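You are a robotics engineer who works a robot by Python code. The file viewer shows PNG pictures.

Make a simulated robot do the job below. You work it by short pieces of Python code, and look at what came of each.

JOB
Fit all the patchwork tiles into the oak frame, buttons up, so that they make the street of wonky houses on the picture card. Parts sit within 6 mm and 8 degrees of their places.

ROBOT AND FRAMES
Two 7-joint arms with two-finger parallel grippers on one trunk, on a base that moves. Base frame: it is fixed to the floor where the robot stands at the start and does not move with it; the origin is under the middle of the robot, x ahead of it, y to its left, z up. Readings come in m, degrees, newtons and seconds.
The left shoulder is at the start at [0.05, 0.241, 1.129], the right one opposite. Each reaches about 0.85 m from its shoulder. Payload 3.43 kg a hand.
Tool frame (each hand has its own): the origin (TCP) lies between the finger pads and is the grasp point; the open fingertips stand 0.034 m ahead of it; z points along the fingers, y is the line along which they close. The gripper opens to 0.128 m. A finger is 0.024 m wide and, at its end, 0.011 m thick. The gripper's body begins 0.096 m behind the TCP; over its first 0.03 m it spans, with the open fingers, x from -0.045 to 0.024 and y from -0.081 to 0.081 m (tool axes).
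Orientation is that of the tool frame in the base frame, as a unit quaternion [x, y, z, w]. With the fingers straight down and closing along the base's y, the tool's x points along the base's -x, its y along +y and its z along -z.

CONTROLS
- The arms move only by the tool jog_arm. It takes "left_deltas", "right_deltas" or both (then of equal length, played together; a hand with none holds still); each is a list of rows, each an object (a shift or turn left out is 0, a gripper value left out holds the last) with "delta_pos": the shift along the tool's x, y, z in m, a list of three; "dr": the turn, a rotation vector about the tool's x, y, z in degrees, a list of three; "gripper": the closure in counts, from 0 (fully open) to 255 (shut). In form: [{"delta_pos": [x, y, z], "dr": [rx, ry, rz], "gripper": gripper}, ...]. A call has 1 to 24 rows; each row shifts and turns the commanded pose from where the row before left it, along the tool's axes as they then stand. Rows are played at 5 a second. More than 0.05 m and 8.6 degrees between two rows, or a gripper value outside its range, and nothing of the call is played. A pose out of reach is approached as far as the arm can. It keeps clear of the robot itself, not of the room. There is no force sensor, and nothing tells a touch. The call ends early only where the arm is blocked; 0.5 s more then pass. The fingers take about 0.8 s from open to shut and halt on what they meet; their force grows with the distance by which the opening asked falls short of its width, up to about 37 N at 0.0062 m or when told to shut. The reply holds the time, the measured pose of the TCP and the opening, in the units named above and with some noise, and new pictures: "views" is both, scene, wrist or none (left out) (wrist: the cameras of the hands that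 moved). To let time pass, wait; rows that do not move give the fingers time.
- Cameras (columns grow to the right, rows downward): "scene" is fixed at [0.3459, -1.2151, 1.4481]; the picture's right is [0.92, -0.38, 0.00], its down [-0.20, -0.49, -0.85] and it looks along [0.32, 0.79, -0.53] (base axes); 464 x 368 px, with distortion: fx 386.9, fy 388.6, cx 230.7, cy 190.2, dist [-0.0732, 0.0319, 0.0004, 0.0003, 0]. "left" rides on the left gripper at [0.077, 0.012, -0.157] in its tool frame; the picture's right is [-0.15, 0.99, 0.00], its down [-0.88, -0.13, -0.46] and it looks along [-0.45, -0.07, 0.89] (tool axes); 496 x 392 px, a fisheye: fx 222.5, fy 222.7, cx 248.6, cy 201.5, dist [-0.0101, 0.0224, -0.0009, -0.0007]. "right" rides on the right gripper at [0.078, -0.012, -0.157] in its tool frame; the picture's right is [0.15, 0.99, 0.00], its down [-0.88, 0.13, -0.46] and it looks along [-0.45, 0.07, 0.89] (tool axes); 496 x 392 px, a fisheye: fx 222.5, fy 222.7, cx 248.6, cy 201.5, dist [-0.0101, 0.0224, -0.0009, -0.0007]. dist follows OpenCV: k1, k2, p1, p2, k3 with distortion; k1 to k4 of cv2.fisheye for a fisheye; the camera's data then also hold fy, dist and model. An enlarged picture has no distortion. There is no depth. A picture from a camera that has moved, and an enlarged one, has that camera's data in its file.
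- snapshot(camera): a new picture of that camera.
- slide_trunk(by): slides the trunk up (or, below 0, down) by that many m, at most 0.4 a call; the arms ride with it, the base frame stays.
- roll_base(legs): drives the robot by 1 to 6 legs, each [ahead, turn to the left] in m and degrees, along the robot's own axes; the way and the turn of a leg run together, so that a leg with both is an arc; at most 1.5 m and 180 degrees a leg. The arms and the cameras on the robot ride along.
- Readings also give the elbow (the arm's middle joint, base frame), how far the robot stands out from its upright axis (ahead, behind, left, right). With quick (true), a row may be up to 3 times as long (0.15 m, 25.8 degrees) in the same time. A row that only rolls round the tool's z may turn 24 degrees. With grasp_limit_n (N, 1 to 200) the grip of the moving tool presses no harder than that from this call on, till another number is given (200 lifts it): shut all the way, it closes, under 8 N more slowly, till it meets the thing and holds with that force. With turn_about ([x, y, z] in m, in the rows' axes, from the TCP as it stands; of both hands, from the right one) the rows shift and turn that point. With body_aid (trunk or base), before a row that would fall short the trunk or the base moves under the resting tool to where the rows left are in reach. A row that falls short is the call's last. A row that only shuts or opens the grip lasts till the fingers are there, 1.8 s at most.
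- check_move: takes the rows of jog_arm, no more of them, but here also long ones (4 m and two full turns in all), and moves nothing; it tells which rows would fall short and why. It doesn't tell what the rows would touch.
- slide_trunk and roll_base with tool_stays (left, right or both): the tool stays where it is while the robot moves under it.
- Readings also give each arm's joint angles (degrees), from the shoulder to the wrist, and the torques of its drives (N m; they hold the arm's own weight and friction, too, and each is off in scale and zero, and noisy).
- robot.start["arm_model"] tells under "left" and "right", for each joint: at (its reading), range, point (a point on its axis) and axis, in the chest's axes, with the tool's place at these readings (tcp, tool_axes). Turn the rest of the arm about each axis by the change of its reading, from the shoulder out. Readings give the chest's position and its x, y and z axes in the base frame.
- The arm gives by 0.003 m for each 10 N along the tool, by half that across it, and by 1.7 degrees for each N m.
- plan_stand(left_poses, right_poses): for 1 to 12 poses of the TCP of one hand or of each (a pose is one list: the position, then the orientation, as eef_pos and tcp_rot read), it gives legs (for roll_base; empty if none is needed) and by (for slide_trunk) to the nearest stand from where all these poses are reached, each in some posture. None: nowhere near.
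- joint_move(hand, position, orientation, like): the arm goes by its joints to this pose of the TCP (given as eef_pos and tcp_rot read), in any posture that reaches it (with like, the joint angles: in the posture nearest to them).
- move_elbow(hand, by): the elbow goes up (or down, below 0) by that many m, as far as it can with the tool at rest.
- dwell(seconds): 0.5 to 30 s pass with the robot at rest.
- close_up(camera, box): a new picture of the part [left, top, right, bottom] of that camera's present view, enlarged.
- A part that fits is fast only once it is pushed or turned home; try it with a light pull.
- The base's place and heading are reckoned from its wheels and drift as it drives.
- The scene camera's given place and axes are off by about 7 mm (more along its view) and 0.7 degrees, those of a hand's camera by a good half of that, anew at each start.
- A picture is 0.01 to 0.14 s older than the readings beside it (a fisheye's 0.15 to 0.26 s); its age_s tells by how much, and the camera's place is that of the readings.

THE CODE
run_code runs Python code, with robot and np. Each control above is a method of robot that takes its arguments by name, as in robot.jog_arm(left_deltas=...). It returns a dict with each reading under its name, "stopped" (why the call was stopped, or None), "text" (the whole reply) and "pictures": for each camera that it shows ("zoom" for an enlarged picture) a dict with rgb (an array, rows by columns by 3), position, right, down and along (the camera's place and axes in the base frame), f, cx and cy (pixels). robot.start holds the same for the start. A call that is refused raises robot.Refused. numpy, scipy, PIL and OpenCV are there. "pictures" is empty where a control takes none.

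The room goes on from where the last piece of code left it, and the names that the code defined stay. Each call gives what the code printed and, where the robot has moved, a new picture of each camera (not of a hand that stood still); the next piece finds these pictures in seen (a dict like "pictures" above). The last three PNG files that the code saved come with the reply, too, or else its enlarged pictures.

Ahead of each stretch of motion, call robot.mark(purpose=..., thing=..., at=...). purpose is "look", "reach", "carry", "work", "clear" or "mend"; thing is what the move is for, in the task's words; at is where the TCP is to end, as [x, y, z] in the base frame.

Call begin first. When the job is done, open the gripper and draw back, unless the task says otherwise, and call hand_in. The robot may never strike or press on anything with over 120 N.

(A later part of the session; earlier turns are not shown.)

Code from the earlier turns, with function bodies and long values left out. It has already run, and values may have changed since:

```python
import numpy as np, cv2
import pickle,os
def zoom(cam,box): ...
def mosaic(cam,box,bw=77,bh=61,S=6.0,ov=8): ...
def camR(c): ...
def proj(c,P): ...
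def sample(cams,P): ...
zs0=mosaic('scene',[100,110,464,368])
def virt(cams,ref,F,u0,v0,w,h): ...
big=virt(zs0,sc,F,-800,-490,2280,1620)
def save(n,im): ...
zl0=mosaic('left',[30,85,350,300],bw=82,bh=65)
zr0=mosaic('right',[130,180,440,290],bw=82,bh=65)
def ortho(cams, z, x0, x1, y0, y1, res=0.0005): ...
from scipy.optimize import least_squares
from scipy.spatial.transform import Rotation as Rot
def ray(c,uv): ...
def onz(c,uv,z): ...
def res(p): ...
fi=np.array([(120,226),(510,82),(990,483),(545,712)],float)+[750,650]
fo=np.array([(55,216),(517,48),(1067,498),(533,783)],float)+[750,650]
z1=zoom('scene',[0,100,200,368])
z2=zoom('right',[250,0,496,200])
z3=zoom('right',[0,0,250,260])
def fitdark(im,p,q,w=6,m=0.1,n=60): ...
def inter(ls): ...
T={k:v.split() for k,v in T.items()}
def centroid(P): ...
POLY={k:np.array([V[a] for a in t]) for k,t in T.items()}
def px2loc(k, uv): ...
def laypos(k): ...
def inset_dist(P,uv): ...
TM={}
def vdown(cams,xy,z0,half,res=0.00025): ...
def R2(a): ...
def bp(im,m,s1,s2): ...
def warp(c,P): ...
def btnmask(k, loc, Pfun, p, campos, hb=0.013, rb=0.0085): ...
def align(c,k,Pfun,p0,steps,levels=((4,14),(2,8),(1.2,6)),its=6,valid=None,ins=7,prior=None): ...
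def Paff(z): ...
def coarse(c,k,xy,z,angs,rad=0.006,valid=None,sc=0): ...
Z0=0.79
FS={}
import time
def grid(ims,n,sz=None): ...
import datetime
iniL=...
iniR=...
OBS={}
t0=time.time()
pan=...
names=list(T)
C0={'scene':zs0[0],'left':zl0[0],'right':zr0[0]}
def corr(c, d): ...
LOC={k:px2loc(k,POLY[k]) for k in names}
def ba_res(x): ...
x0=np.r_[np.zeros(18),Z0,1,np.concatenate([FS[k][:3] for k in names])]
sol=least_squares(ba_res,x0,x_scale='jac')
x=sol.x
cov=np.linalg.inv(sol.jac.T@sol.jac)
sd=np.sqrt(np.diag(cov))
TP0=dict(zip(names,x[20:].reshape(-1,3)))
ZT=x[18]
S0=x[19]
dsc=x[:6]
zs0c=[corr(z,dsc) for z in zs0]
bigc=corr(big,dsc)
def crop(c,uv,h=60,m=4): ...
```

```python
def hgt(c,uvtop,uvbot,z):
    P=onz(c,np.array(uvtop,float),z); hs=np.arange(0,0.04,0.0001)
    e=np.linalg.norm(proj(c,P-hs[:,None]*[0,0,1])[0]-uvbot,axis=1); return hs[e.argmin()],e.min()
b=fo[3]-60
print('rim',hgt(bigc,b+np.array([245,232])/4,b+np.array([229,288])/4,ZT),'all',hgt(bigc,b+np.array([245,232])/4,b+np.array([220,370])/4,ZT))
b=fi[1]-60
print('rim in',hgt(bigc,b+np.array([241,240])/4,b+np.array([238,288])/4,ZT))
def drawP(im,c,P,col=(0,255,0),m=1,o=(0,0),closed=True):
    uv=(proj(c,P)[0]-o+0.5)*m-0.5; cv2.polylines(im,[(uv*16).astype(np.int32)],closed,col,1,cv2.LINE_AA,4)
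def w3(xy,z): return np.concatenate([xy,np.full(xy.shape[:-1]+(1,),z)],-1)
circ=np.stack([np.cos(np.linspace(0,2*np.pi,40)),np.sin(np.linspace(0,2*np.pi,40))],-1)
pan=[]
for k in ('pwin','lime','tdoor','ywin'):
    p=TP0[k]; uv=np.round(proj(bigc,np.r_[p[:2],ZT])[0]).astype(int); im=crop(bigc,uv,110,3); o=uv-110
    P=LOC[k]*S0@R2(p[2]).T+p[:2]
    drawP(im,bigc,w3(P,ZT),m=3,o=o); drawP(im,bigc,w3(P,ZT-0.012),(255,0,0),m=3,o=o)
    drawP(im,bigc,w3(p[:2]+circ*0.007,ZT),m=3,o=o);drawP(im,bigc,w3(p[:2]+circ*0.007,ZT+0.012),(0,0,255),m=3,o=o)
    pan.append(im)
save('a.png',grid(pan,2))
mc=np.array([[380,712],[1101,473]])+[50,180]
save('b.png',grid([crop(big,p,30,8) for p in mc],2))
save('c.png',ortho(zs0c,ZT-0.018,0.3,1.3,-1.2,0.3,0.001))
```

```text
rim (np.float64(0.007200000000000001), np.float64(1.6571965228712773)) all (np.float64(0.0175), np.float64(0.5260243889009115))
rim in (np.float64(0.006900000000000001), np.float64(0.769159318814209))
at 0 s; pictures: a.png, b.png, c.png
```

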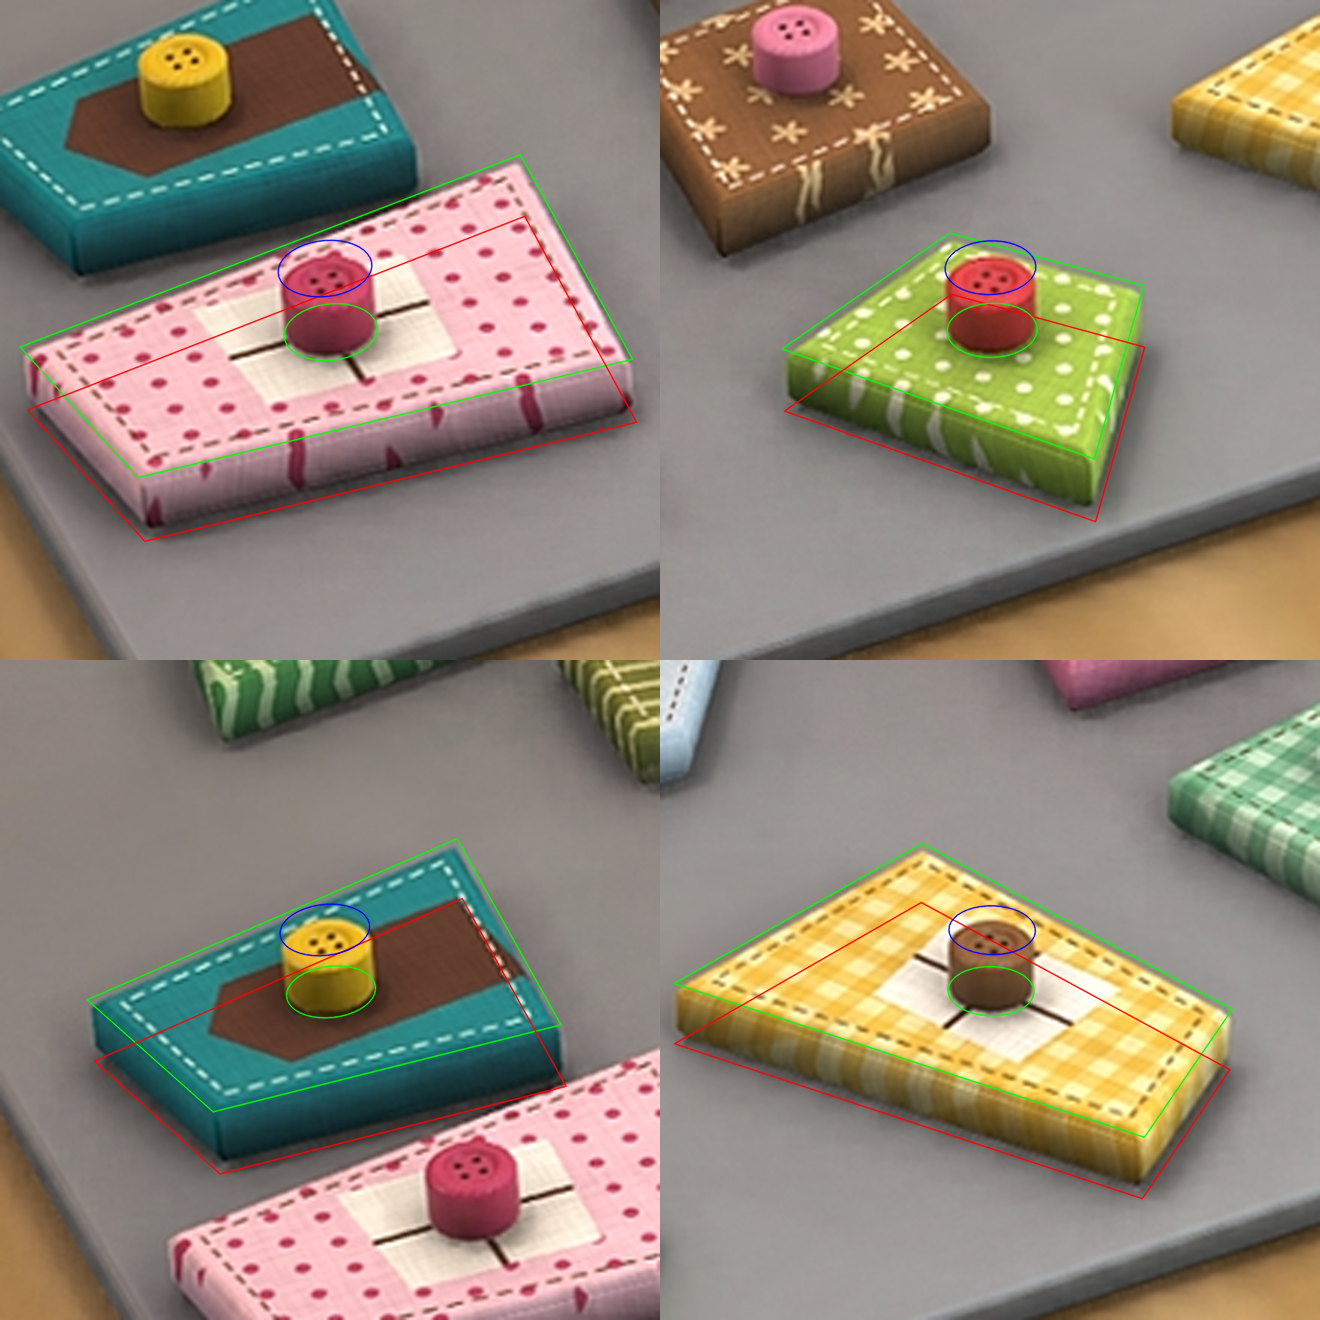

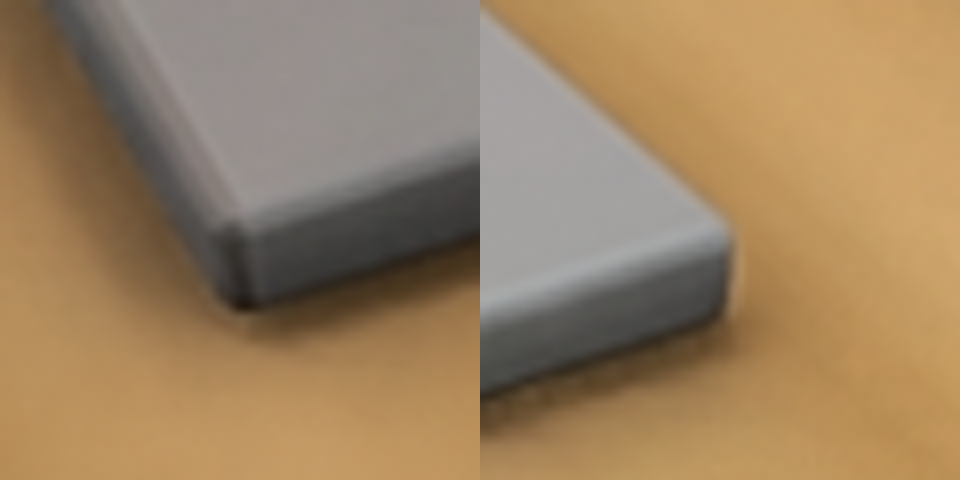

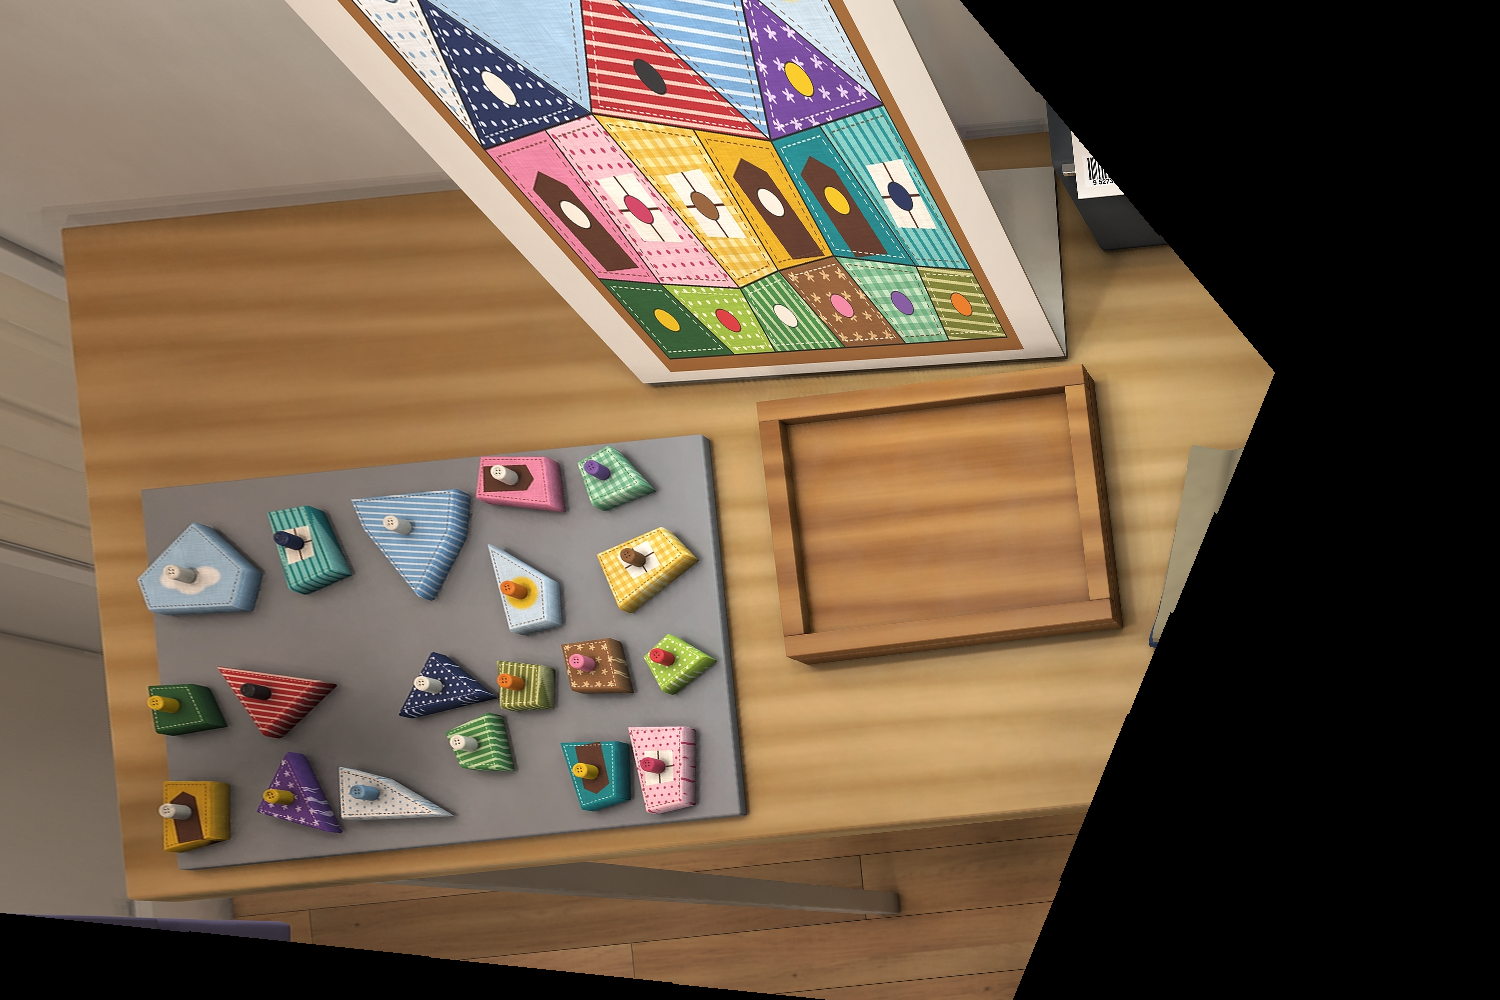

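```python
def tri(*pairs):
    A=np.zeros((3,3));b=np.zeros(3)
    for c,uv in pairs:
        d=ray(c,uv);M=np.eye(3)-np.outer(d,d);A+=M;b+=M@c['position']
    return np.linalg.solve(A,b)
K=tri((corr(z1,dsc),np.array([177,607])/2),(z2,np.array([146,668])/2)); print('knee R',K)
print('knee L',tri((corr(z1,dsc),np.array([169,477])/2),(z2,np.array([314,692])/2)))
def ony(c,uv,y):
    d=ray(c,uv); return c['position']+d*(y-c['position'][1])/d[1]
print('hip',ony(z2,np.array([333,245])/2,K[1]),ony(z2,np.array([420,45])/2,K[1]))
print('wheel',onz(z2,np.array([100,590])/2,0.09))
rr=robot.start['pictures']['right']
print('drawer corner',onz(z3,np.array([0,0.]),0)[:1]*0)
save('a.png',ortho([rr],0.0,-1.2,1.0,-1.8,1.2,0.0025))
AM=robot.start['arm_model']
def fk(side,q):
    m=AM[side]; R=np.eye(3);t=np.zeros(3); pts=[];axs=[]
    for i in range(7):
        a=R@np.array(m['axis'][i]); a/=np.linalg.norm(a); p=R@np.array(m['point'][i])+t; pts.append(p);axs.append(a)
        Q=Rot.from_rotvec(a*np.radians(q[i]-m['at'][i])).as_matrix(); R=Q@R; t=Q@(t-p)+p
    return R@np.array(m['tcp'])+t,R@np.array(m['tool_axes']).T,np.array(pts),np.array(axs)
q=np.array(AM['right']['at'])
for e in (2,10,20,30,45,60,90,120,144):
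    q[3]=e; _,_,pts,_=fk('right',q); print(e,np.linalg.norm(pts[5]-pts[1]).round(4))
FR=np.array([0.778,-0.651,np.radians(6.7)])
LAY={k:laypos(k) for k in names}
for k in names: print(k,TP0[k][:2].round(3),(FR[:2]+R2(FR[2])@LAY[k]).round(3),round((np.degrees(FR[2]-TP0[k][2])+180)%360-180))
```

```text
knee R [ 0.13010925 -0.18444509  0.41925008]
knee L [0.12190225 0.06637969 0.41582156]
hip [-0.08502546 -0.18444509  0.6714184 ] [-0.12948626 -0.18444509  0.71851933]
wheel [-0.02912039 -0.22637386  0.09      ]
drawer corner [-0.]
2 0.6107
10 0.6112
20 0.6077
30 0.5996
45 0.5789
60 0.5483
90 0.4597
120 0.3398
144 0.2268
white [ 0.502 -0.104] [ 0.835 -0.527] -86
cloud [0.713 0.074] [ 0.846 -0.595] -176
bstripe [ 0.76  -0.136] [ 0.853 -0.692] 1
sun [ 0.698 -0.248] [ 0.863 -0.76 ] 172
navy [ 0.606 -0.166] [ 0.798 -0.551] 1
red [0.6   0.001] [ 0.81  -0.649] -174
purple [ 0.498 -0.021] [ 0.816 -0.742] -101
pdoor [ 0.809 -0.239] [ 0.74  -0.538] 97
pwin [ 0.528 -0.382] [ 0.746 -0.584] -179
ywin [ 0.729 -0.363] [ 0.751 -0.631] -115
ydoor [0.484 0.078] [ 0.756 -0.678] -2
tdoor [ 0.523 -0.317] [ 0.761 -0.725] 177
twin [ 0.746 -0.031] [ 0.766 -0.771] 171
dgreen [0.587 0.09 ] [ 0.683 -0.545] -3
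lime [ 0.633 -0.391] [ 0.686 -0.592] 143
gstripe [ 0.55 -0.2 ] [ 0.692 -0.638] -96
brown [ 0.627 -0.314] [ 0.701 -0.686] 6
mint [ 0.814 -0.328] [ 0.706 -0.733] 157
olive [ 0.609 -0.245] [ 0.708 -0.778] 93
at 0 s; pictures: a.png
```

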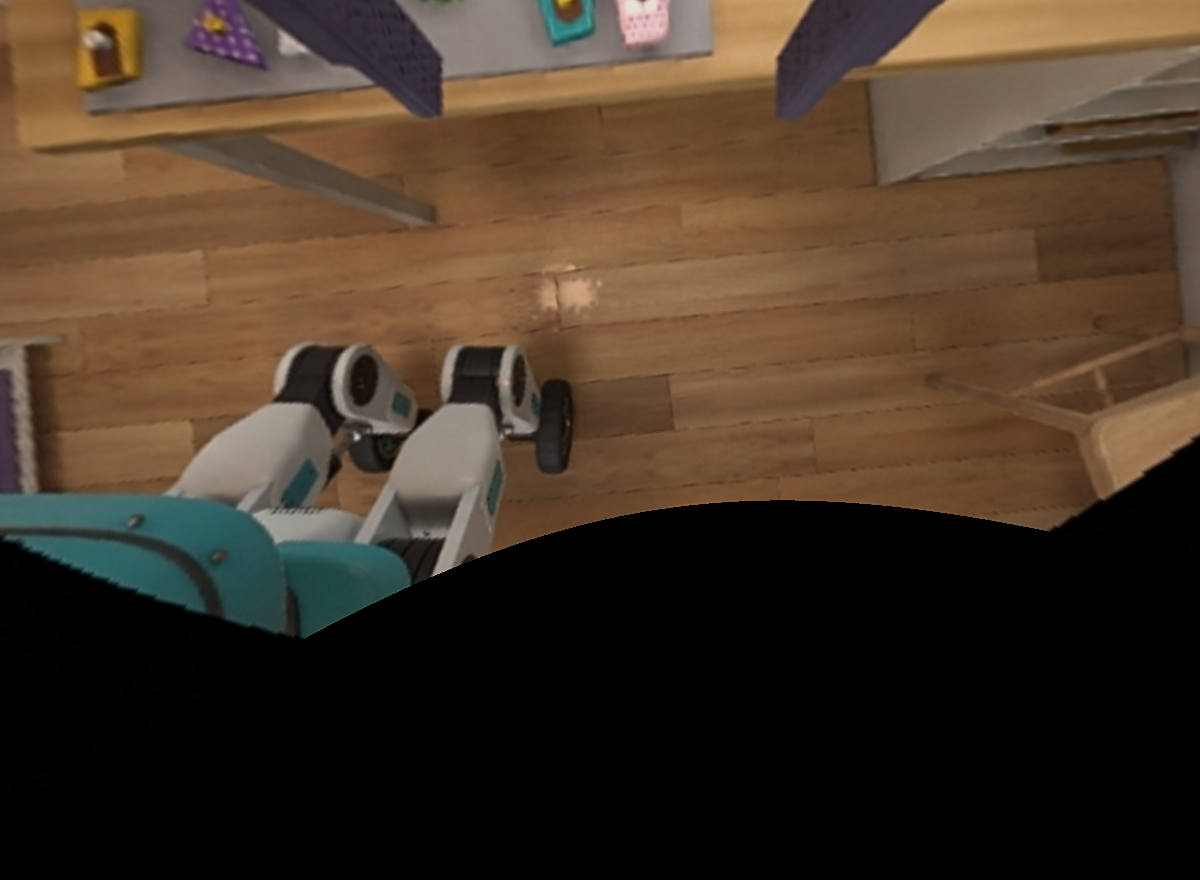

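```python
RD=np.diag([-1.,1,-1])
def Rz(a): return Rot.from_rotvec([0,0,a]).as_matrix()
def Rtool(psi): return Rz(psi)@RD
DEST={k:FR[:2]+R2(FR[2])@LAY[k] for k in names}
def test_stand(st,pts,z=0.838):
    out=[]
    sh=st[:2]+R2(st[2])@[0.05,-0.241]
    for n,p in pts:
        l=R2(-st[2])@(p-st[:2]); d=R2(-st[2])@(p-sh); az=np.arctan2(d[1],d[0])
        r=robot.plan_stand(right_poses=[[*l,z]+list(Rot.from_matrix(Rtool(az-np.pi)).as_quat())])
        out.append((n,round(np.linalg.norm(d),3),round(np.degrees(az)),'ok' if r['legs']==[] and r['by']==0 else r['text']))
    return out
B=np.array([0.195,-0.30,np.radians(58)]); A=np.array([0.195,-0.30,np.radians(12)])
sB='white cloud bstripe sun navy red purple twin ydoor ywin dgreen pdoor mint olive gstripe'.split()
sA='pwin tdoor ywin lime gstripe brown mint olive pdoor'.split()
for st,s_ in ((B,sB),(A,sA)):
    print(st)
    for k in s_: print(test_stand(st,[(k,TP0[k][:2]),('->',DEST[k])]))
```

```text
[ 0.195      -0.3         1.01229097]
[('white', np.float64(0.292), 17, 'ok'), ('->', np.float64(0.433), -77, 'ok')]
[('cloud', np.float64(0.542), 0, 'legs: [[0.075, 0.0]]\nby: 0.0'), ('->', np.float64(0.469), -85, 'ok')]
[('bstripe', np.float64(0.417), -21, 'ok'), ('->', np.float64(0.526), -94, 'legs: [[0.0, -90.0], [0.075, 0.0], [0.0, 90.0]]\nby: 0.0')]
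[('sun', np.float64(0.305), -31, 'ok'), ('->', np.float64(0.576), -99, 'legs: [[0.0, -90.0], [0.15, 0.0], [0.0, 90.0]]\nby: 0.0')]
[('navy', np.float64(0.284), -7, 'ok'), ('->', np.float64(0.407), -82, 'ok')]
[('red', np.float64(0.424), 8, 'ok'), ('->', np.float64(0.466), -93, 'ok')]
[('purple', np.float64(0.371), 21, 'ok'), ('->', np.float64(0.528), -100, 'legs: [[0.0, -90.0], [0.075, 0.0], [0.0, 90.0]]\nby: 0.0')]
[('twin', np.float64(0.477), -10, 'ok'), ('->', np.float64(0.514), -107, 'legs: [[0.0, -90.0], [0.075, 0.0], [0.0, 90.0]]\nby: 0.0')]
[('ydoor', np.float64(0.467), 25, 'legs: [[0.075, 0.0]]\nby: 0.0'), ('->', np.float64(0.442), -100, 'ok')]
[('ywin', np.float64(0.304), -54, 'ok'), ('->', np.float64(0.408), -95, 'ok')]
[('dgreen', np.float64(0.502), 13, 'legs: [[0.075, 0.0]]\nby: 0.0'), ('->', np.float64(0.303), -90, 'ok')]
[('pdoor', np.float64(0.41), -37, 'ok'), ('->', np.float64(0.349), -84, 'ok')]
[('mint', np.float64(0.392), -50, 'ok'), ('->', np.float64(0.447), -109, 'ok')]
[('olive', np.float64(0.231), -20, 'ok'), ('->', np.float64(0.484), -112, 'ok')]
[('gstripe', np.float64(0.223), -2, 'ok'), ('->', np.float64(0.367), -102, 'ok')]
[ 0.195      -0.3         0.20943951]
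[('pwin', np.float64(0.275), 19, 'ok'), ('->', np.float64(0.456), -19, 'ok')]
[('tdoor', np.float64(0.309), 30, 'ok'), ('->', np.float64(0.508), -35, 'legs: [[0.075, 0.0]]\nby: 0.0')]
[('ywin', np.float64(0.465), 8, 'ok'), ('->', np.float64(0.469), -25, 'ok')]
[('lime', np.float64(0.365), 10, 'ok'), ('->', np.float64(0.397), -22, 'ok')]
[('gstripe', np.float64(0.414), 40, 'ok'), ('->', np.float64(0.414), -28, 'ok')]
[('brown', np.float64(0.395), 20, 'ok'), ('->', np.float64(0.438), -34, 'ok')]
[('mint', np.float64(0.556), 9, 'legs: [[0.075, 0.0]]\nby: 0.0'), ('->', np.float64(0.461), -39, 'ok')]
[('olive', np.float64(0.422), 30, 'ok'), ('->', np.float64(0.485), -43, 'ok')]
[('pdoor', np.float64(0.589), 17, 'legs: [[0.075, 0.0], [0.0, 15.0]]\nby: 0.0'), ('->', np.float64(0.446), -14, 'ok')]
at 0 s; pictures: scene
```

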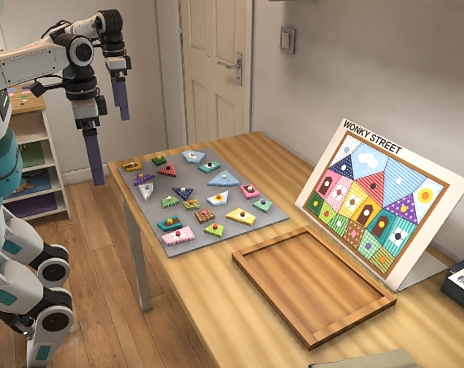

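```python
def rows_between(p0,R0,poses,grips=None):
    rows=[]
    for i,(p,R) in enumerate(poses):
        d=dict(delta_pos=(R0.T@(p-p0)).tolist(),dr=np.degrees(Rot.from_matrix(R0.T@R).as_rotvec()).tolist())
        if grips is not None and grips[i] is not None: d['gripper']=int(grips[i])
        rows.append(d); p0,R0=p,R
    return rows
p0=np.array(robot.start['right_eef_pos']); R0=Rot.from_quat(robot.start['right_tcp_rot']).as_matrix()
sh=np.array([0.05,-0.241])
for az in (25,0,-40,-85,-99,-110):
    a=np.radians(az)
    poses=[(np.r_[sh+0.4*np.array([np.cos(b),np.sin(b)]),0.87],Rtool(np.radians(ps))) for b,ps in zip(np.linspace(-0.38,a,4),np.linspace(-40,az-150,4))]
    ds=[0.44,0.48,0.50,0.52,0.54,0.55,0.56,0.57,0.58,0.59,0.6]
    poses+=[(np.r_[sh+d*np.array([np.cos(a),np.sin(a)]),0.838],Rtool(np.radians(az-150))) for d in ds]
    r=robot.check_move(right_deltas=rows_between(p0,R0,poses)); print(az,r['text'])
print(r.keys())
```

```text
25 right hand would fall short: row 4, 5, 6, 7, 8, 9, 10, 11, 12, 13, 14, 15 (row 4: joint 1, 2 at its end (1 is at the shoulder); short by 0.089 m and 23.0 degrees; no clear posture reaches the last pose from here; it does with the base 0.2 m ahead and 0.0 to the left; it does with the tool turned by [25.0, -17.0, 0.0] degrees about the base axes; with body_aid the robot looks for a place from which the rows are in reach)
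0 right hand would fall short: row 6, 7, 8, 9, 10, 11, 12, 13, 14, 15 (row 6: joint 1, 2 at its end (1 is at the shoulder); short by 0.019 m and 0.0 degrees; another posture of the arm reaches the last pose; with body_aid the robot looks for a place from which the rows are in reach)
-40 right hand would fall short: row 13, 14, 15 (row 13: joint 1 at its end (1 is at the shoulder); short by 0.008 m and 0.0 degrees; another posture of the arm reaches the last pose; with body_aid the robot looks for a place from which the rows are in reach)
-85 every row is in reach
-99 every row is in reach
-110 every row is in reach
dict_keys(['stopped', 'text', 'every row is in reach', 'pictures'])
at 0 s; pictures: scene
```

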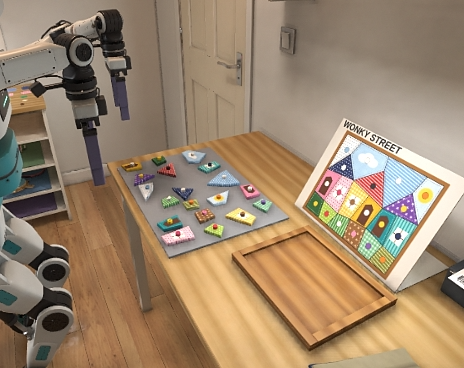

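```python
pL=np.array(robot.start['left_eef_pos']); RL=Rot.from_quat(robot.start['left_tcp_rot']).as_matrix()
def mirror_test(st,seq,z=0.85):
    poses=[]; last=None
    for p in seq:
        l=R2(-st[2])@(p-st[:2]); d=l-[0.05,-0.241]; az=np.arctan2(d[1],d[0])
        psi=-(az-np.radians(150))
        if last is None: poses.append((np.r_[0.45,0.15,0.95],Rtool(psi/2)))
        poses.append((np.r_[l[0],-l[1],z],Rtool(psi))); last=1
    return robot.check_move(left_deltas=rows_between(pL,RL,poses))['text']
for st in ([0.195,-0.30,58],[0.21,-0.28,50],[0.19,-0.34,68],[0.19,-0.40,80]):
    st=np.array([st[0],st[1],np.radians(st[2])]); print(st, st[:2]+R2(st[2])@[0.05,-0.241])
    for ks in (['white','cloud','bstripe'],['sun','navy','red'],['purple','twin','ydoor'],['dgreen','pdoor','ywin']):
        print(ks,mirror_test(st,[p for k in ks for p in (TP0[k][:2],DEST[k])])[:230])
```

```text
[ 0.195      -0.3         1.01229097] [ 0.42587555 -0.38530814]
['white', 'cloud', 'bstripe'] every row is in reach
['sun', 'navy', 'red'] every row is in reach
Traceback (most recent call last):
  File "code15", line 14, in <module>
    print(ks,mirror_test(st,[p for k in ks for p in (TP0[k][:2],DEST[k])])[:230])
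             ~~~~~~~~~~~^^^^^^^^^^^^^^^^^^^^^^^^^^^^^^^^^^^^^^^^^^^^^^^^^^
  File "code15", line 10, in mirror_test
    return robot.check_move(left_deltas=rows_between(pL,RL,poses))['text']
           ~~~~~~~~~~~~~~~~^^^^^^^^^^^^^^^^^^^^^^^^^^^^^^^^^^^^^^^
Refused: row 7 goes too far
at 0 s; pictures: scene
```

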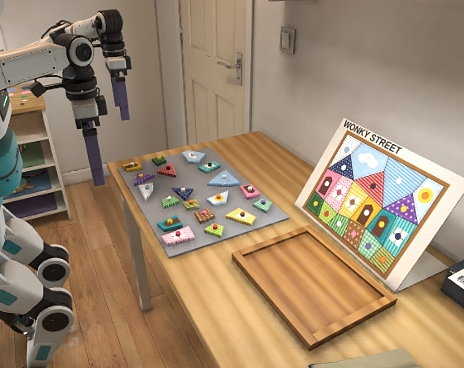

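```python
for st in ([0.195,-0.30,58],[0.21,-0.28,50],[0.19,-0.34,68]):
    st=np.array([st[0],st[1],np.radians(st[2])]); print(st, st[:2]+R2(st[2])@[0.05,-0.241])
    for ks in (['white','cloud'],['cloud','bstripe'],['sun','navy'],['red','purple'],['purple','twin'],['twin','ydoor'],['ydoor','dgreen'],['dgreen','pdoor'],['pdoor','ywin']):
        try: print(ks,mirror_test(st,[p for k in ks for p in (TP0[k][:2],DEST[k])])[:230])
        except Exception as e: print(ks,e)
st=A
for ks in (['pwin','tdoor'],['lime','gstripe'],['brown','mint'],['olive','ywin']):
    print(ks,mirror_test(st,[p for k in ks for p in (TP0[k][:2],DEST[k])])[:230])
```

```text
[ 0.195      -0.3         1.01229097] [ 0.42587555 -0.38530814]
['white', 'cloud'] every row is in reach
['cloud', 'bstripe'] every row is in reach
['sun', 'navy'] every row is in reach
['red', 'purple'] left hand would fall short: row 5 (row 5: joint 4 at its end (1 is at the shoulder); short by 0.542 m and 84.0 degrees; another posture of the arm reaches the last pose; with body_aid the robot looks for a place from which the row
['purple', 'twin'] left hand would fall short: row 3 (row 3: joint 4 at its end (1 is at the shoulder); short by 0.539 m and 83.0 degrees; another posture of the arm reaches the last pose; with body_aid the robot looks for a place from which the row
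['twin', 'ydoor'] left hand would fall short: row 4, 5 (row 4: joint 4 at its end (1 is at the shoulder); short by 0.518 m and 76.0 degrees; another posture of the arm reaches the last pose; with body_aid the robot looks for a place from which the 
['ydoor', 'dgreen'] left hand would fall short: row 3 (row 3: joint 4 at its end (1 is at the shoulder); short by 0.449 m and 70.0 degrees; another posture of the arm reaches the last pose; with body_aid the robot looks for a place from which the row
['dgreen', 'pdoor'] every row is in reach
['pdoor', 'ywin'] every row is in reach
[ 0.21       -0.28        0.87266463] [ 0.42675609 -0.39660959]
['white', 'cloud'] every row is in reach
['cloud', 'bstripe'] every row is in reach
['sun', 'navy'] every row is in reach
['red', 'purple'] left hand would fall short: row 5 (row 5: joint 4 at its end (1 is at the shoulder); short by 0.517 m and 80.0 degrees; another posture of the arm reaches the last pose; with body_aid the robot looks for a place from which the row
['purple', 'twin'] left hand would fall short: row 3 (row 3: joint 4 at its end (1 is at the shoulder); short by 0.505 m and 78.0 degrees; another posture of the arm reaches the last pose; with body_aid the robot looks for a place from which the row
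['twin', 'ydoor'] left hand would fall short: row 4, 5 (row 4: joint 4 at its end (1 is at the shoulder); short by 0.517 m and 76.0 degrees; another posture of the arm reaches the last pose; with body_aid the robot looks for a place from which the 
['ydoor', 'dgreen'] left hand would fall short: row 3 (row 3: joint 4 at its end (1 is at the shoulder); short by 0.429 m and 65.0 degrees; another posture of the arm reaches the last pose; with body_aid the robot looks for a place from which the row
['dgreen', 'pdoor'] every row is in reach
['pdoor', 'ywin'] every row is in reach
[ 0.19       -0.34        1.18682389] [ 0.43218164 -0.383921  ]
['white', 'cloud'] every row is in reach
['cloud', 'bstripe'] every row is in reach
['sun', 'navy'] every row is in reach
['red', 'purple'] left hand would fall short: row 5 (row 5: joint 4 at its end (1 is at the shoulder); short by 0.56 m and 87.0 degrees; another posture of the arm reaches the last pose; with body_aid the robot looks for a place from which the rows
['purple', 'twin'] left hand would fall short: row 3 (row 3: joint 4 at its end (1 is at the shoulder); short by 0.563 m and 87.0 degrees; another posture of the arm reaches the last pose; with body_aid the robot looks for a place from which the row
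['twin', 'ydoor'] left hand would fall short: row 4, 5 (row 4: joint 2 at its end (1 is at the shoulder); short by 0.607 m and 91.0 degrees; another posture of the arm reaches the last pose; with body_aid the robot looks for a place from which the 
['ydoor', 'dgreen'] left hand would fall short: row 3, 4 (row 3: joint 4 at its end (1 is at the shoulder); short by 0.468 m and 74.0 degrees; another posture of the arm reaches the last pose; with body_aid the robot looks for a place from which the 
['dgreen', 'pdoor'] left hand would fall short: row 3 (row 3: joint 2 at its end (1 is at the shoulder); short by 0.096 m and 16.0 degrees; another posture of the arm reaches the last pose; with body_aid the robot looks for a place from which the row
['pdoor', 'ywin'] every row is in reach
['pwin', 'tdoor'] every row is in reach
['lime', 'gstripe'] every row is in reach
['brown', 'mint'] every row is in reach
['olive', 'ywin'] every row is in reach
at 0 s; pictures: scene
```

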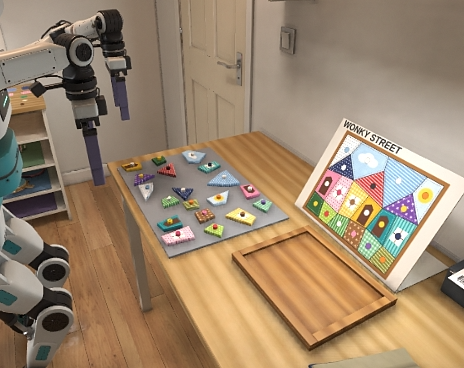

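```python
def mirror_test(st,seq,z=0.86,n=5):
    poses=[]; pol=[]
    for p in seq:
        d=R2(-st[2])@(p-st[:2])-[0.05,-0.241]; pol.append([np.linalg.norm(d),np.arctan2(d[1],d[0])])
    pol=np.array(pol); pts=[pol[0]]+[a+(b-a)*t for a,b in zip(pol[:-1],pol[1:]) for t in np.arange(1,n+1)/n]
    for r_,az in pts:
        l=np.array([0.05,-0.241])+r_*np.array([np.cos(az),np.sin(az)]); psi=-(az-np.radians(150))
        if not poses: poses.append((np.r_[0.45,0.15,0.95],Rtool(psi/2)))
        poses.append((np.r_[l[0],-l[1],z],Rtool(psi)))
    return robot.check_move(left_deltas=rows_between(pL,RL,poses))['text']
for st in ([0.195,-0.31,58],[0.21,-0.29,50]):
    st=np.array([st[0],st[1],np.radians(st[2])]); print(st, st[:2]+R2(st[2])@[0.05,-0.241])
    for ks in (['white','cloud'],['cloud','bstripe'],['sun','navy'],['red','purple'],['purple','twin'],['twin','ydoor'],['ydoor','dgreen'],['dgreen','pdoor'],['pdoor','ywin']):
        try: print(ks,mirror_test(st,[p for k in ks for p in (TP0[k][:2],DEST[k])])[:230])
        except Exception as e: print(ks,e)
```

```text
[ 0.195      -0.31        1.01229097] [ 0.42587555 -0.39530814]
['white', 'cloud'] every row is in reach
['cloud', 'bstripe'] every row is in reach
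['sun', 'navy'] every row is in reach
['red', 'purple'] every row is in reach
['purple', 'twin'] every row is in reach
['twin', 'ydoor'] every row is in reach
['ydoor', 'dgreen'] every row is in reach
['dgreen', 'pdoor'] every row is in reach
['pdoor', 'ywin'] every row is in reach
[ 0.21       -0.29        0.87266463] [ 0.42675609 -0.40660959]
['white', 'cloud'] every row is in reach
['cloud', 'bstripe'] every row is in reach
['sun', 'navy'] every row is in reach
['red', 'purple'] every row is in reach
['purple', 'twin'] every row is in reach
['twin', 'ydoor'] every row is in reach
['ydoor', 'dgreen'] every row is in reach
['dgreen', 'pdoor'] every row is in reach
['pdoor', 'ywin'] every row is in reach
at 0 s; pictures: scene
```

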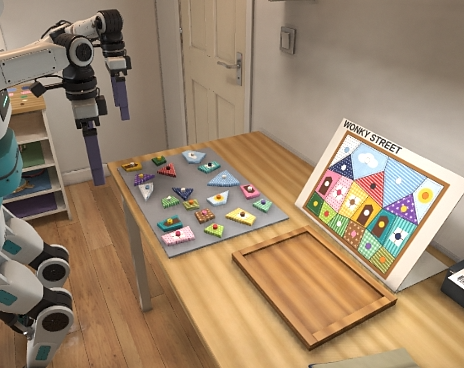

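```python
LOG=[]
def keep(r):
    LOG.append({k:v for k,v in r.items() if k!='pictures'}); return r
def ease(n):
    t=np.arange(1,n+1)/n; return t
tgt=np.array([0.33,0.28,1.065]); n=8
ts=(1-np.cos(np.pi*np.arange(1,n+1)/n))/2*0.5+0.5*np.arange(1,n+1)/n
rows=rows_between(pL,RL,[(pL+(tgt-pL)*t,Rz(np.radians(30*t))@RL) for t in ts])
n=9; ts=(1-np.cos(np.pi*np.arange(1,n+1)/n))/2*0.5+0.5*np.arange(1,n+1)/n
rows=rows_between(pL,RL,[(pL+(tgt-pL)*t,Rz(np.radians(30*t))@RL) for t in ts])
print(max(np.linalg.norm(r['delta_pos']) for r in rows))
ck=robot.check_move(left_deltas=rows); print(ck['text'])
if ck['every row is in reach']:
    robot.mark(purpose='clear',thing='idle left hand, out of the way of the tiles',at=tgt.tolist())
    r=keep(robot.jog_arm(left_deltas=rows)); print(r['text'])
    B=np.array([0.203,-0.305,np.radians(55)]); h=np.degrees(np.arctan2(B[1],B[0]))
    robot.mark(purpose='reach',thing='white dotted sky tile',at=[0.502,-0.104,0.838])
    r=keep(robot.roll_base(legs=[[0,float(h)],[float(np.hypot(B[0],B[1])),0],[0,float(55-h)]])); print(r['text'])
```

```text
0.04489122035554135
every row is in reach
at 0 s; pictures: scene
```

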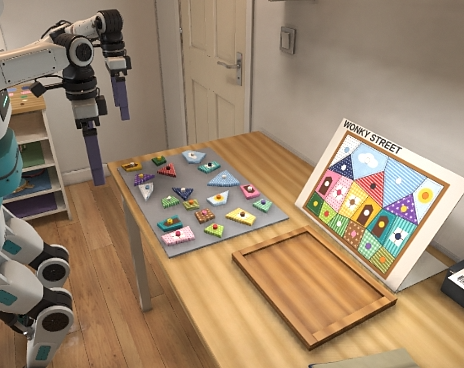

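```python
robot.mark(purpose='clear',thing='idle left hand, out of the way of the tiles',at=tgt.tolist())
r=keep(robot.jog_arm(left_deltas=rows)); print(r['text'])
B=np.array([0.203,-0.305,np.radians(55)]); h=np.degrees(np.arctan2(B[1],B[0]))
robot.mark(purpose='reach',thing='white dotted sky tile',at=[0.502,-0.104,0.838])
r=keep(robot.roll_base(legs=[[0,float(h)],[float(np.hypot(B[0],B[1])),0],[0,float(55-h)]])); print(r['text'])
```

```text
time: 2.4
left_eef_pos: [0.3314, 0.2791, 1.0676]
left_tcp_rot: [-0.259, 0.966, 0.001, 0.003]
left_width: 0.1279
left_joint angles: [117.0, 65.6, -84.2, 121.5, -63.7, 109.2, -89.0]
left_joint torques: [11.14, -4.32, 5.43, -3.82, -0.13, 0.22, 0.11]
left_elbow: [0.18, 0.5141, 1.1956]
right_eef_pos: [0.3532, -0.3634, 1.0615]
right_tcp_rot: [0.001, 1.0, -0.001, 0.0]
right_width: 0.1281
right_joint angles: [-10.1, 117.3, 27.2, 113.1, -59.2, 92.7, -147.1]
right_joint torques: [7.2, 9.1, 5.3, -3.07, -0.03, 0.05, -0.01]
right_elbow: [0.093, -0.5098, 1.2735]
left joints allow a turn about the tool's z of: [80.0, -270.0]
trunk travel left (down, up): [-0.3, 0.101]
robot x, y, heading: [-0.0004, -0.0002, -0.1]
stands out: [0.402, 0.28, 0.578, 0.586]
chest position: [-0.0012, -0.0001, 1.1287]
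chest axes: [[1.0, 0.0, -0.0001], [0.0, 1.0, 0.0002], [0.0001, -0.0002, 1.0]]
time: 11.9
left_eef_pos: [0.1582, 0.1205, 1.0672]
left_tcp_rot: [-0.698, 0.716, 0.003, 0.0]
left_width: 0.1279
left_joint angles: [116.9, 65.6, -84.1, 121.4, -63.8, 109.3, -89.0]
left_joint torques: [10.73, -4.76, 5.83, -3.56, -0.05, 0.2, 0.07]
left_elbow: [-0.1226, 0.1133, 1.1955]
right_eef_pos: [0.7186, -0.1986, 1.0611]
right_tcp_rot: [-0.487, 0.873, 0.0, 0.0]
right_width: 0.1281
right_joint angles: [-10.0, 117.3, 27.1, 113.2, -59.2, 92.7, -147.1]
right_joint torques: [7.61, 8.02, 5.18, -2.89, 0.0, 0.06, -0.01]
right_elbow: [0.7088, -0.4955, 1.272]
trunk travel left (down, up): [-0.299, 0.102]
robot x, y, heading: [0.2216, -0.3072, 58.5]
stands out: [0.401, 0.28, 0.578, 0.586]
chest position: [0.222, -0.3098, 1.1284]
chest axes: [[0.5239, 0.8518, 0.0], [-0.8518, 0.5239, 0.0001], [0.0001, -0.0001, 1.0]]
at 12 s; pictures: scene, right, left
```

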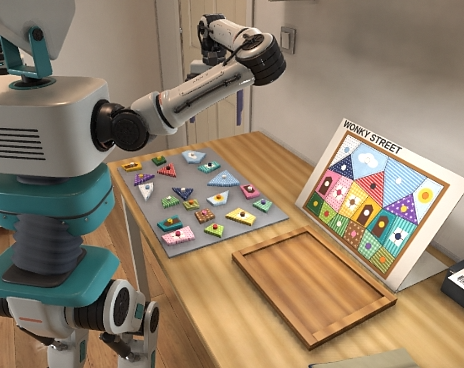

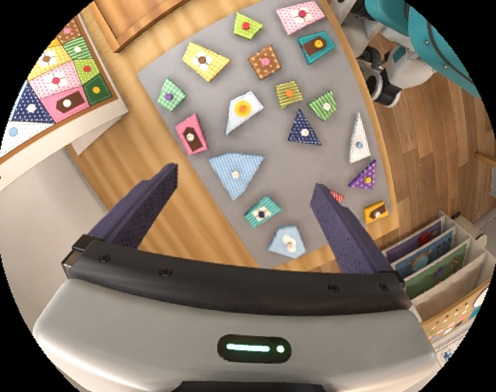

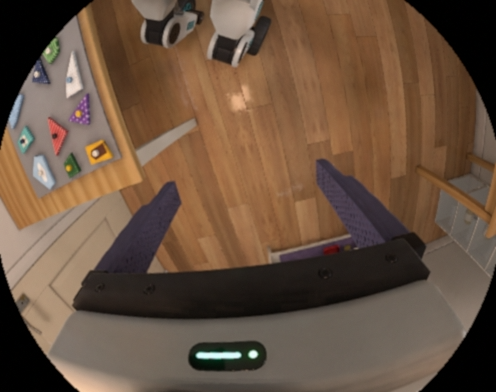

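```python
def T4(p,R):
    M=np.eye(4);M[:3,:3]=R;M[:3,3]=p;return M
def camT(c):
    U,_,Vt=np.linalg.svd(camR(c).T); return T4(c['position'],U@Vt)
def D6(d): return T4(d[:3],Rot.from_rotvec(d[3:]).as_matrix())
def L6(M): return np.r_[M[:3,3],Rot.from_matrix(M[:3,:3]).as_rotvec()]
def SE2(o,piv=np.array([0.2,-0.3,0])):
    R=Rz(o[2]); return T4(piv-R@piv+[o[0],o[1],0],R)
def withT(c,M): return dict(c,position=M[:3,3],right=M[:3,0],down=M[:3,1],along=M[:3,2])
inv=np.linalg.inv
def toolT(r): return T4(np.array(r['right_eef_pos']),Rot.from_quat(r['right_tcp_rot']).as_matrix())
cur=robot.snapshot(camera='right')['pictures']['right']
print(L6(inv(toolT(robot.start))@camT(robot.start['pictures']['right'])),L6(inv(toolT(LOG[-1]))@camT(cur)),sep='\n')
TC_samples=[L6(inv(toolT(robot.start))@camT(robot.start['pictures']['right'])),L6(inv(toolT(LOG[-1]))@camT(cur))]
TC=D6(np.mean(TC_samples,0)); print(TC.round(4))
HE=np.zeros(6)   # hand-eye correction in camera frame
ODO={0:np.zeros(3),1:np.zeros(3)}; STAND=1
def boxpts(x0,x1,y0,y1,z0,z1): return np.array([[x,y,z] for x in(x0,x1) for y in(y0,y1) for z in(z0,z1)])
def hand_occ(w):
    o=[]
    for s in(1,-1):
        h=w/2
        o.append(np.vstack([boxpts(-0.014,0.014,s*(h-0.002),s*(h+0.013),0.036,0.036),boxpts(-0.016,0.016,s*(h-0.002),s*(h+0.024),-0.096,-0.096),boxpts(-0.015,0.015,s*(h-0.002),s*(h+0.02),-0.01,-0.01)]))
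    o.append(boxpts(-0.045,0.027,-0.085,0.085,-0.125,-0.093))
    return o
def occmask(c,occs):
    m=np.zeros(c['rgb'].shape[:2],np.uint8)
    for P in occs:
        uv,d=proj(c,P); 
        if (d>0.003).sum()<3: continue
        uv=np.clip(uv[d>0.003],-2e4,2e4); cv2.fillConvexPoly(m,cv2.convexHull(uv.astype(np.int32)),1)
    return m
def xf(M,P): return P@M[:3,:3].T+M[:3,3]
def tile_occ(k,M,body=True):
    o=[xf(M,np.vstack([w3(circ[::4]*0.0082,0),w3(circ[::4]*0.0082,0.011)]))]
    if body: o.append(xf(M,np.vstack([w3(LOC[k]*1.02,0.0005),w3(LOC[k]*1.02,-0.011)])))
    return o
def poseT(p,z): return T4([p[0],p[1],z],Rz(p[2]))
def zoom_at(fish,P,mg=8):
    uv,d=proj(fish,P); a=uv.min(0)-mg;b=uv.max(0)+mg; c=(a+b)/2; h=np.maximum((b-a)/2,30)
    box=np.r_[np.maximum(c-h,0),np.minimum(c+h,[496,392])]
    if box[2]-box[0]<20 or box[3]-box[1]<20: return None
    return zoom('right',box)
def sigma_pts(l):
    m=l.mean(0); w,v=np.linalg.eigh(np.cov(l.T)); a=(v*np.sqrt(2*w)).T
    return np.array([m+a[0],m-a[0],m+a[1],m-a[1]])
def measure(view,k,M,occs,search=0.0,minfrac=0.15,levels=((3,10),(1.2,6)),angs=(0,),zz=None):
    # M: predicted tile pose (4x4, world). returns virtual points and their rays in the camera frame
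    Tc=view['T']; fish=withT(view['fish'],Tc); S=CAL['s']
    z=zz if zz is not None else zoom_at(fish,xf(M,w3(LOC[k],0)),8+search*1000)
    if z is None: return None
    # work in the tile's own frame
    Mi=inv(M); c=withT(z,Mi@Tc); om=occmask(c,[xf(Mi,o) for o in occs])
    def valid(W):
        uv,_=proj(c,W); return cv2.remap(om,uv[...,0].astype(np.float32),uv[...,1].astype(np.float32),cv2.INTER_NEAREST,borderValue=1)==0
    t=TM[k]; loc=px2loc(k,t['uv']); Pf=Paff(0.); p=np.array([0,0,0,S-1,0,0.])
    m=(t['ins']>7)&valid(Pf(p,loc))
    if m.sum()<minfrac*(t['ins']>7).sum(): return None
    if search>0:
        b=coarse(c,k,np.zeros(2),0.,np.radians(angs),rad=search,valid=valid,sc=S-1); p[:3]=b[1:]
    p,ncc,sd,fr_=align(c,k,Pf,p,[1e-4,1e-4,3e-3,3e-3,3e-3,3e-3],levels=levels,valid=valid,prior=[1,1,1,.03,.02,.02],its=5)
    if sd is None: return None
    m=(t['ins']>7)&valid(Pf(p,loc))&btnmask(k,loc,Pf,p,c['position'])
    l=sigma_pts(loc[m]); q=xf(inv(Mi@Tc),Pf(p,l))
    return dict(k=k,l=l,rays=q/np.linalg.norm(q,axis=1,keepdims=True),ncc=ncc,frac=fr_,p=p,sd=sd,z=z,om=om,outline=proj(c,Pf(p,LOC[k]))[0])
def obsim(o):
    im=o['z']['rgb'].copy(); im[o['om']>0]=(im[o['om']>0]*0.6+[100,0,0]).astype(np.uint8)
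    cv2.polylines(im,[(o['outline']*16).astype(np.int32)],True,(0,255,0),1,cv2.LINE_AA,4); return im
CAL=dict(s=S0,zt=ZT,zf=ZT+0.004)
MAT={k:TP0[k].copy() for k in names}; PLACED={}
VIEWS=[]
def newview():
    fish=robot.snapshot(camera='right')['pictures']['right']; N=camT(fish)
    v=dict(fish=fish,N=N,stand=STAND,T=SE2(ODO[STAND])@N@D6(HE),w=LOG[-1]['right_width'],obs=[],read=toolT(LOG[-1]),t=LOG[-1]['time'])
    TC_samples.append(L6(inv(v['read'])@N)); VIEWS.append(v); return v
def vtool(v): return v['T']@inv(TC@D6(HE))
def onplane(Tc,rays,z):
    d=rays@Tc[:3,:3].T; return Tc[:2,3]+d[:,:2]*((z-Tc[2,3])/d[:,2])[:,None]
v=newview()
pan=[]
for k in ('sun','navy','olive'):
    o=measure(v,k,poseT(MAT[k],ZT),[xf(vtool(v),b) for b in hand_occ(v['w'])],search=0.02,angs=(-3,0,3))
    print(k,o['ncc'],o['frac'],o['p'].round(4)); pan.append(obsim(o)); o['key']=('mat',k); v['obs'].append(o)
f=withT(v['fish'],v['T']); im=cv2.resize(f['rgb'],None,fx=2,fy=2)
for b in hand_occ(v['w']):
    from scipy.spatial import ConvexHull
    P=xf(vtool(v),b)
    for s_ in ConvexHull(P).simplices:
        for i in range(3): drawP(im,f,np.linspace(P[s_[i]],P[s_[i-1]],10),m=2,closed=False)
save('a.png',grid(pan,3)); save('b.png',im)
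```

```text
[ 0.07757353 -0.01346695 -0.15587353 -0.39047303 -0.33720864  1.39499245]
[ 0.07721698 -0.01065261 -0.1565     -0.38978882 -0.33731611  1.39536453]
[[ 1.463e-01 -8.802e-01 -4.515e-01  7.740e-02]
 [ 9.892e-01  1.304e-01  6.640e-02 -1.210e-02]
 [ 4.000e-04 -4.563e-01  8.898e-01 -1.562e-01]
 [ 0.000e+00  0.000e+00  0.000e+00  1.000e+00]]
sun 0.9734386 0.9054116121362764 [-0.007   0.0065 -0.0195 -0.0071  0.0012 -0.    ]
navy 0.98705566 0.8519969491055333 [ 0.0095 -0.004  -0.0169 -0.0068 -0.0015  0.0005]
olive 0.9874821 0.8264407385880985 [ 0.0034  0.0083 -0.017  -0.0096  0.0012  0.0017]
at 12 s; pictures: a.png, b.png
```

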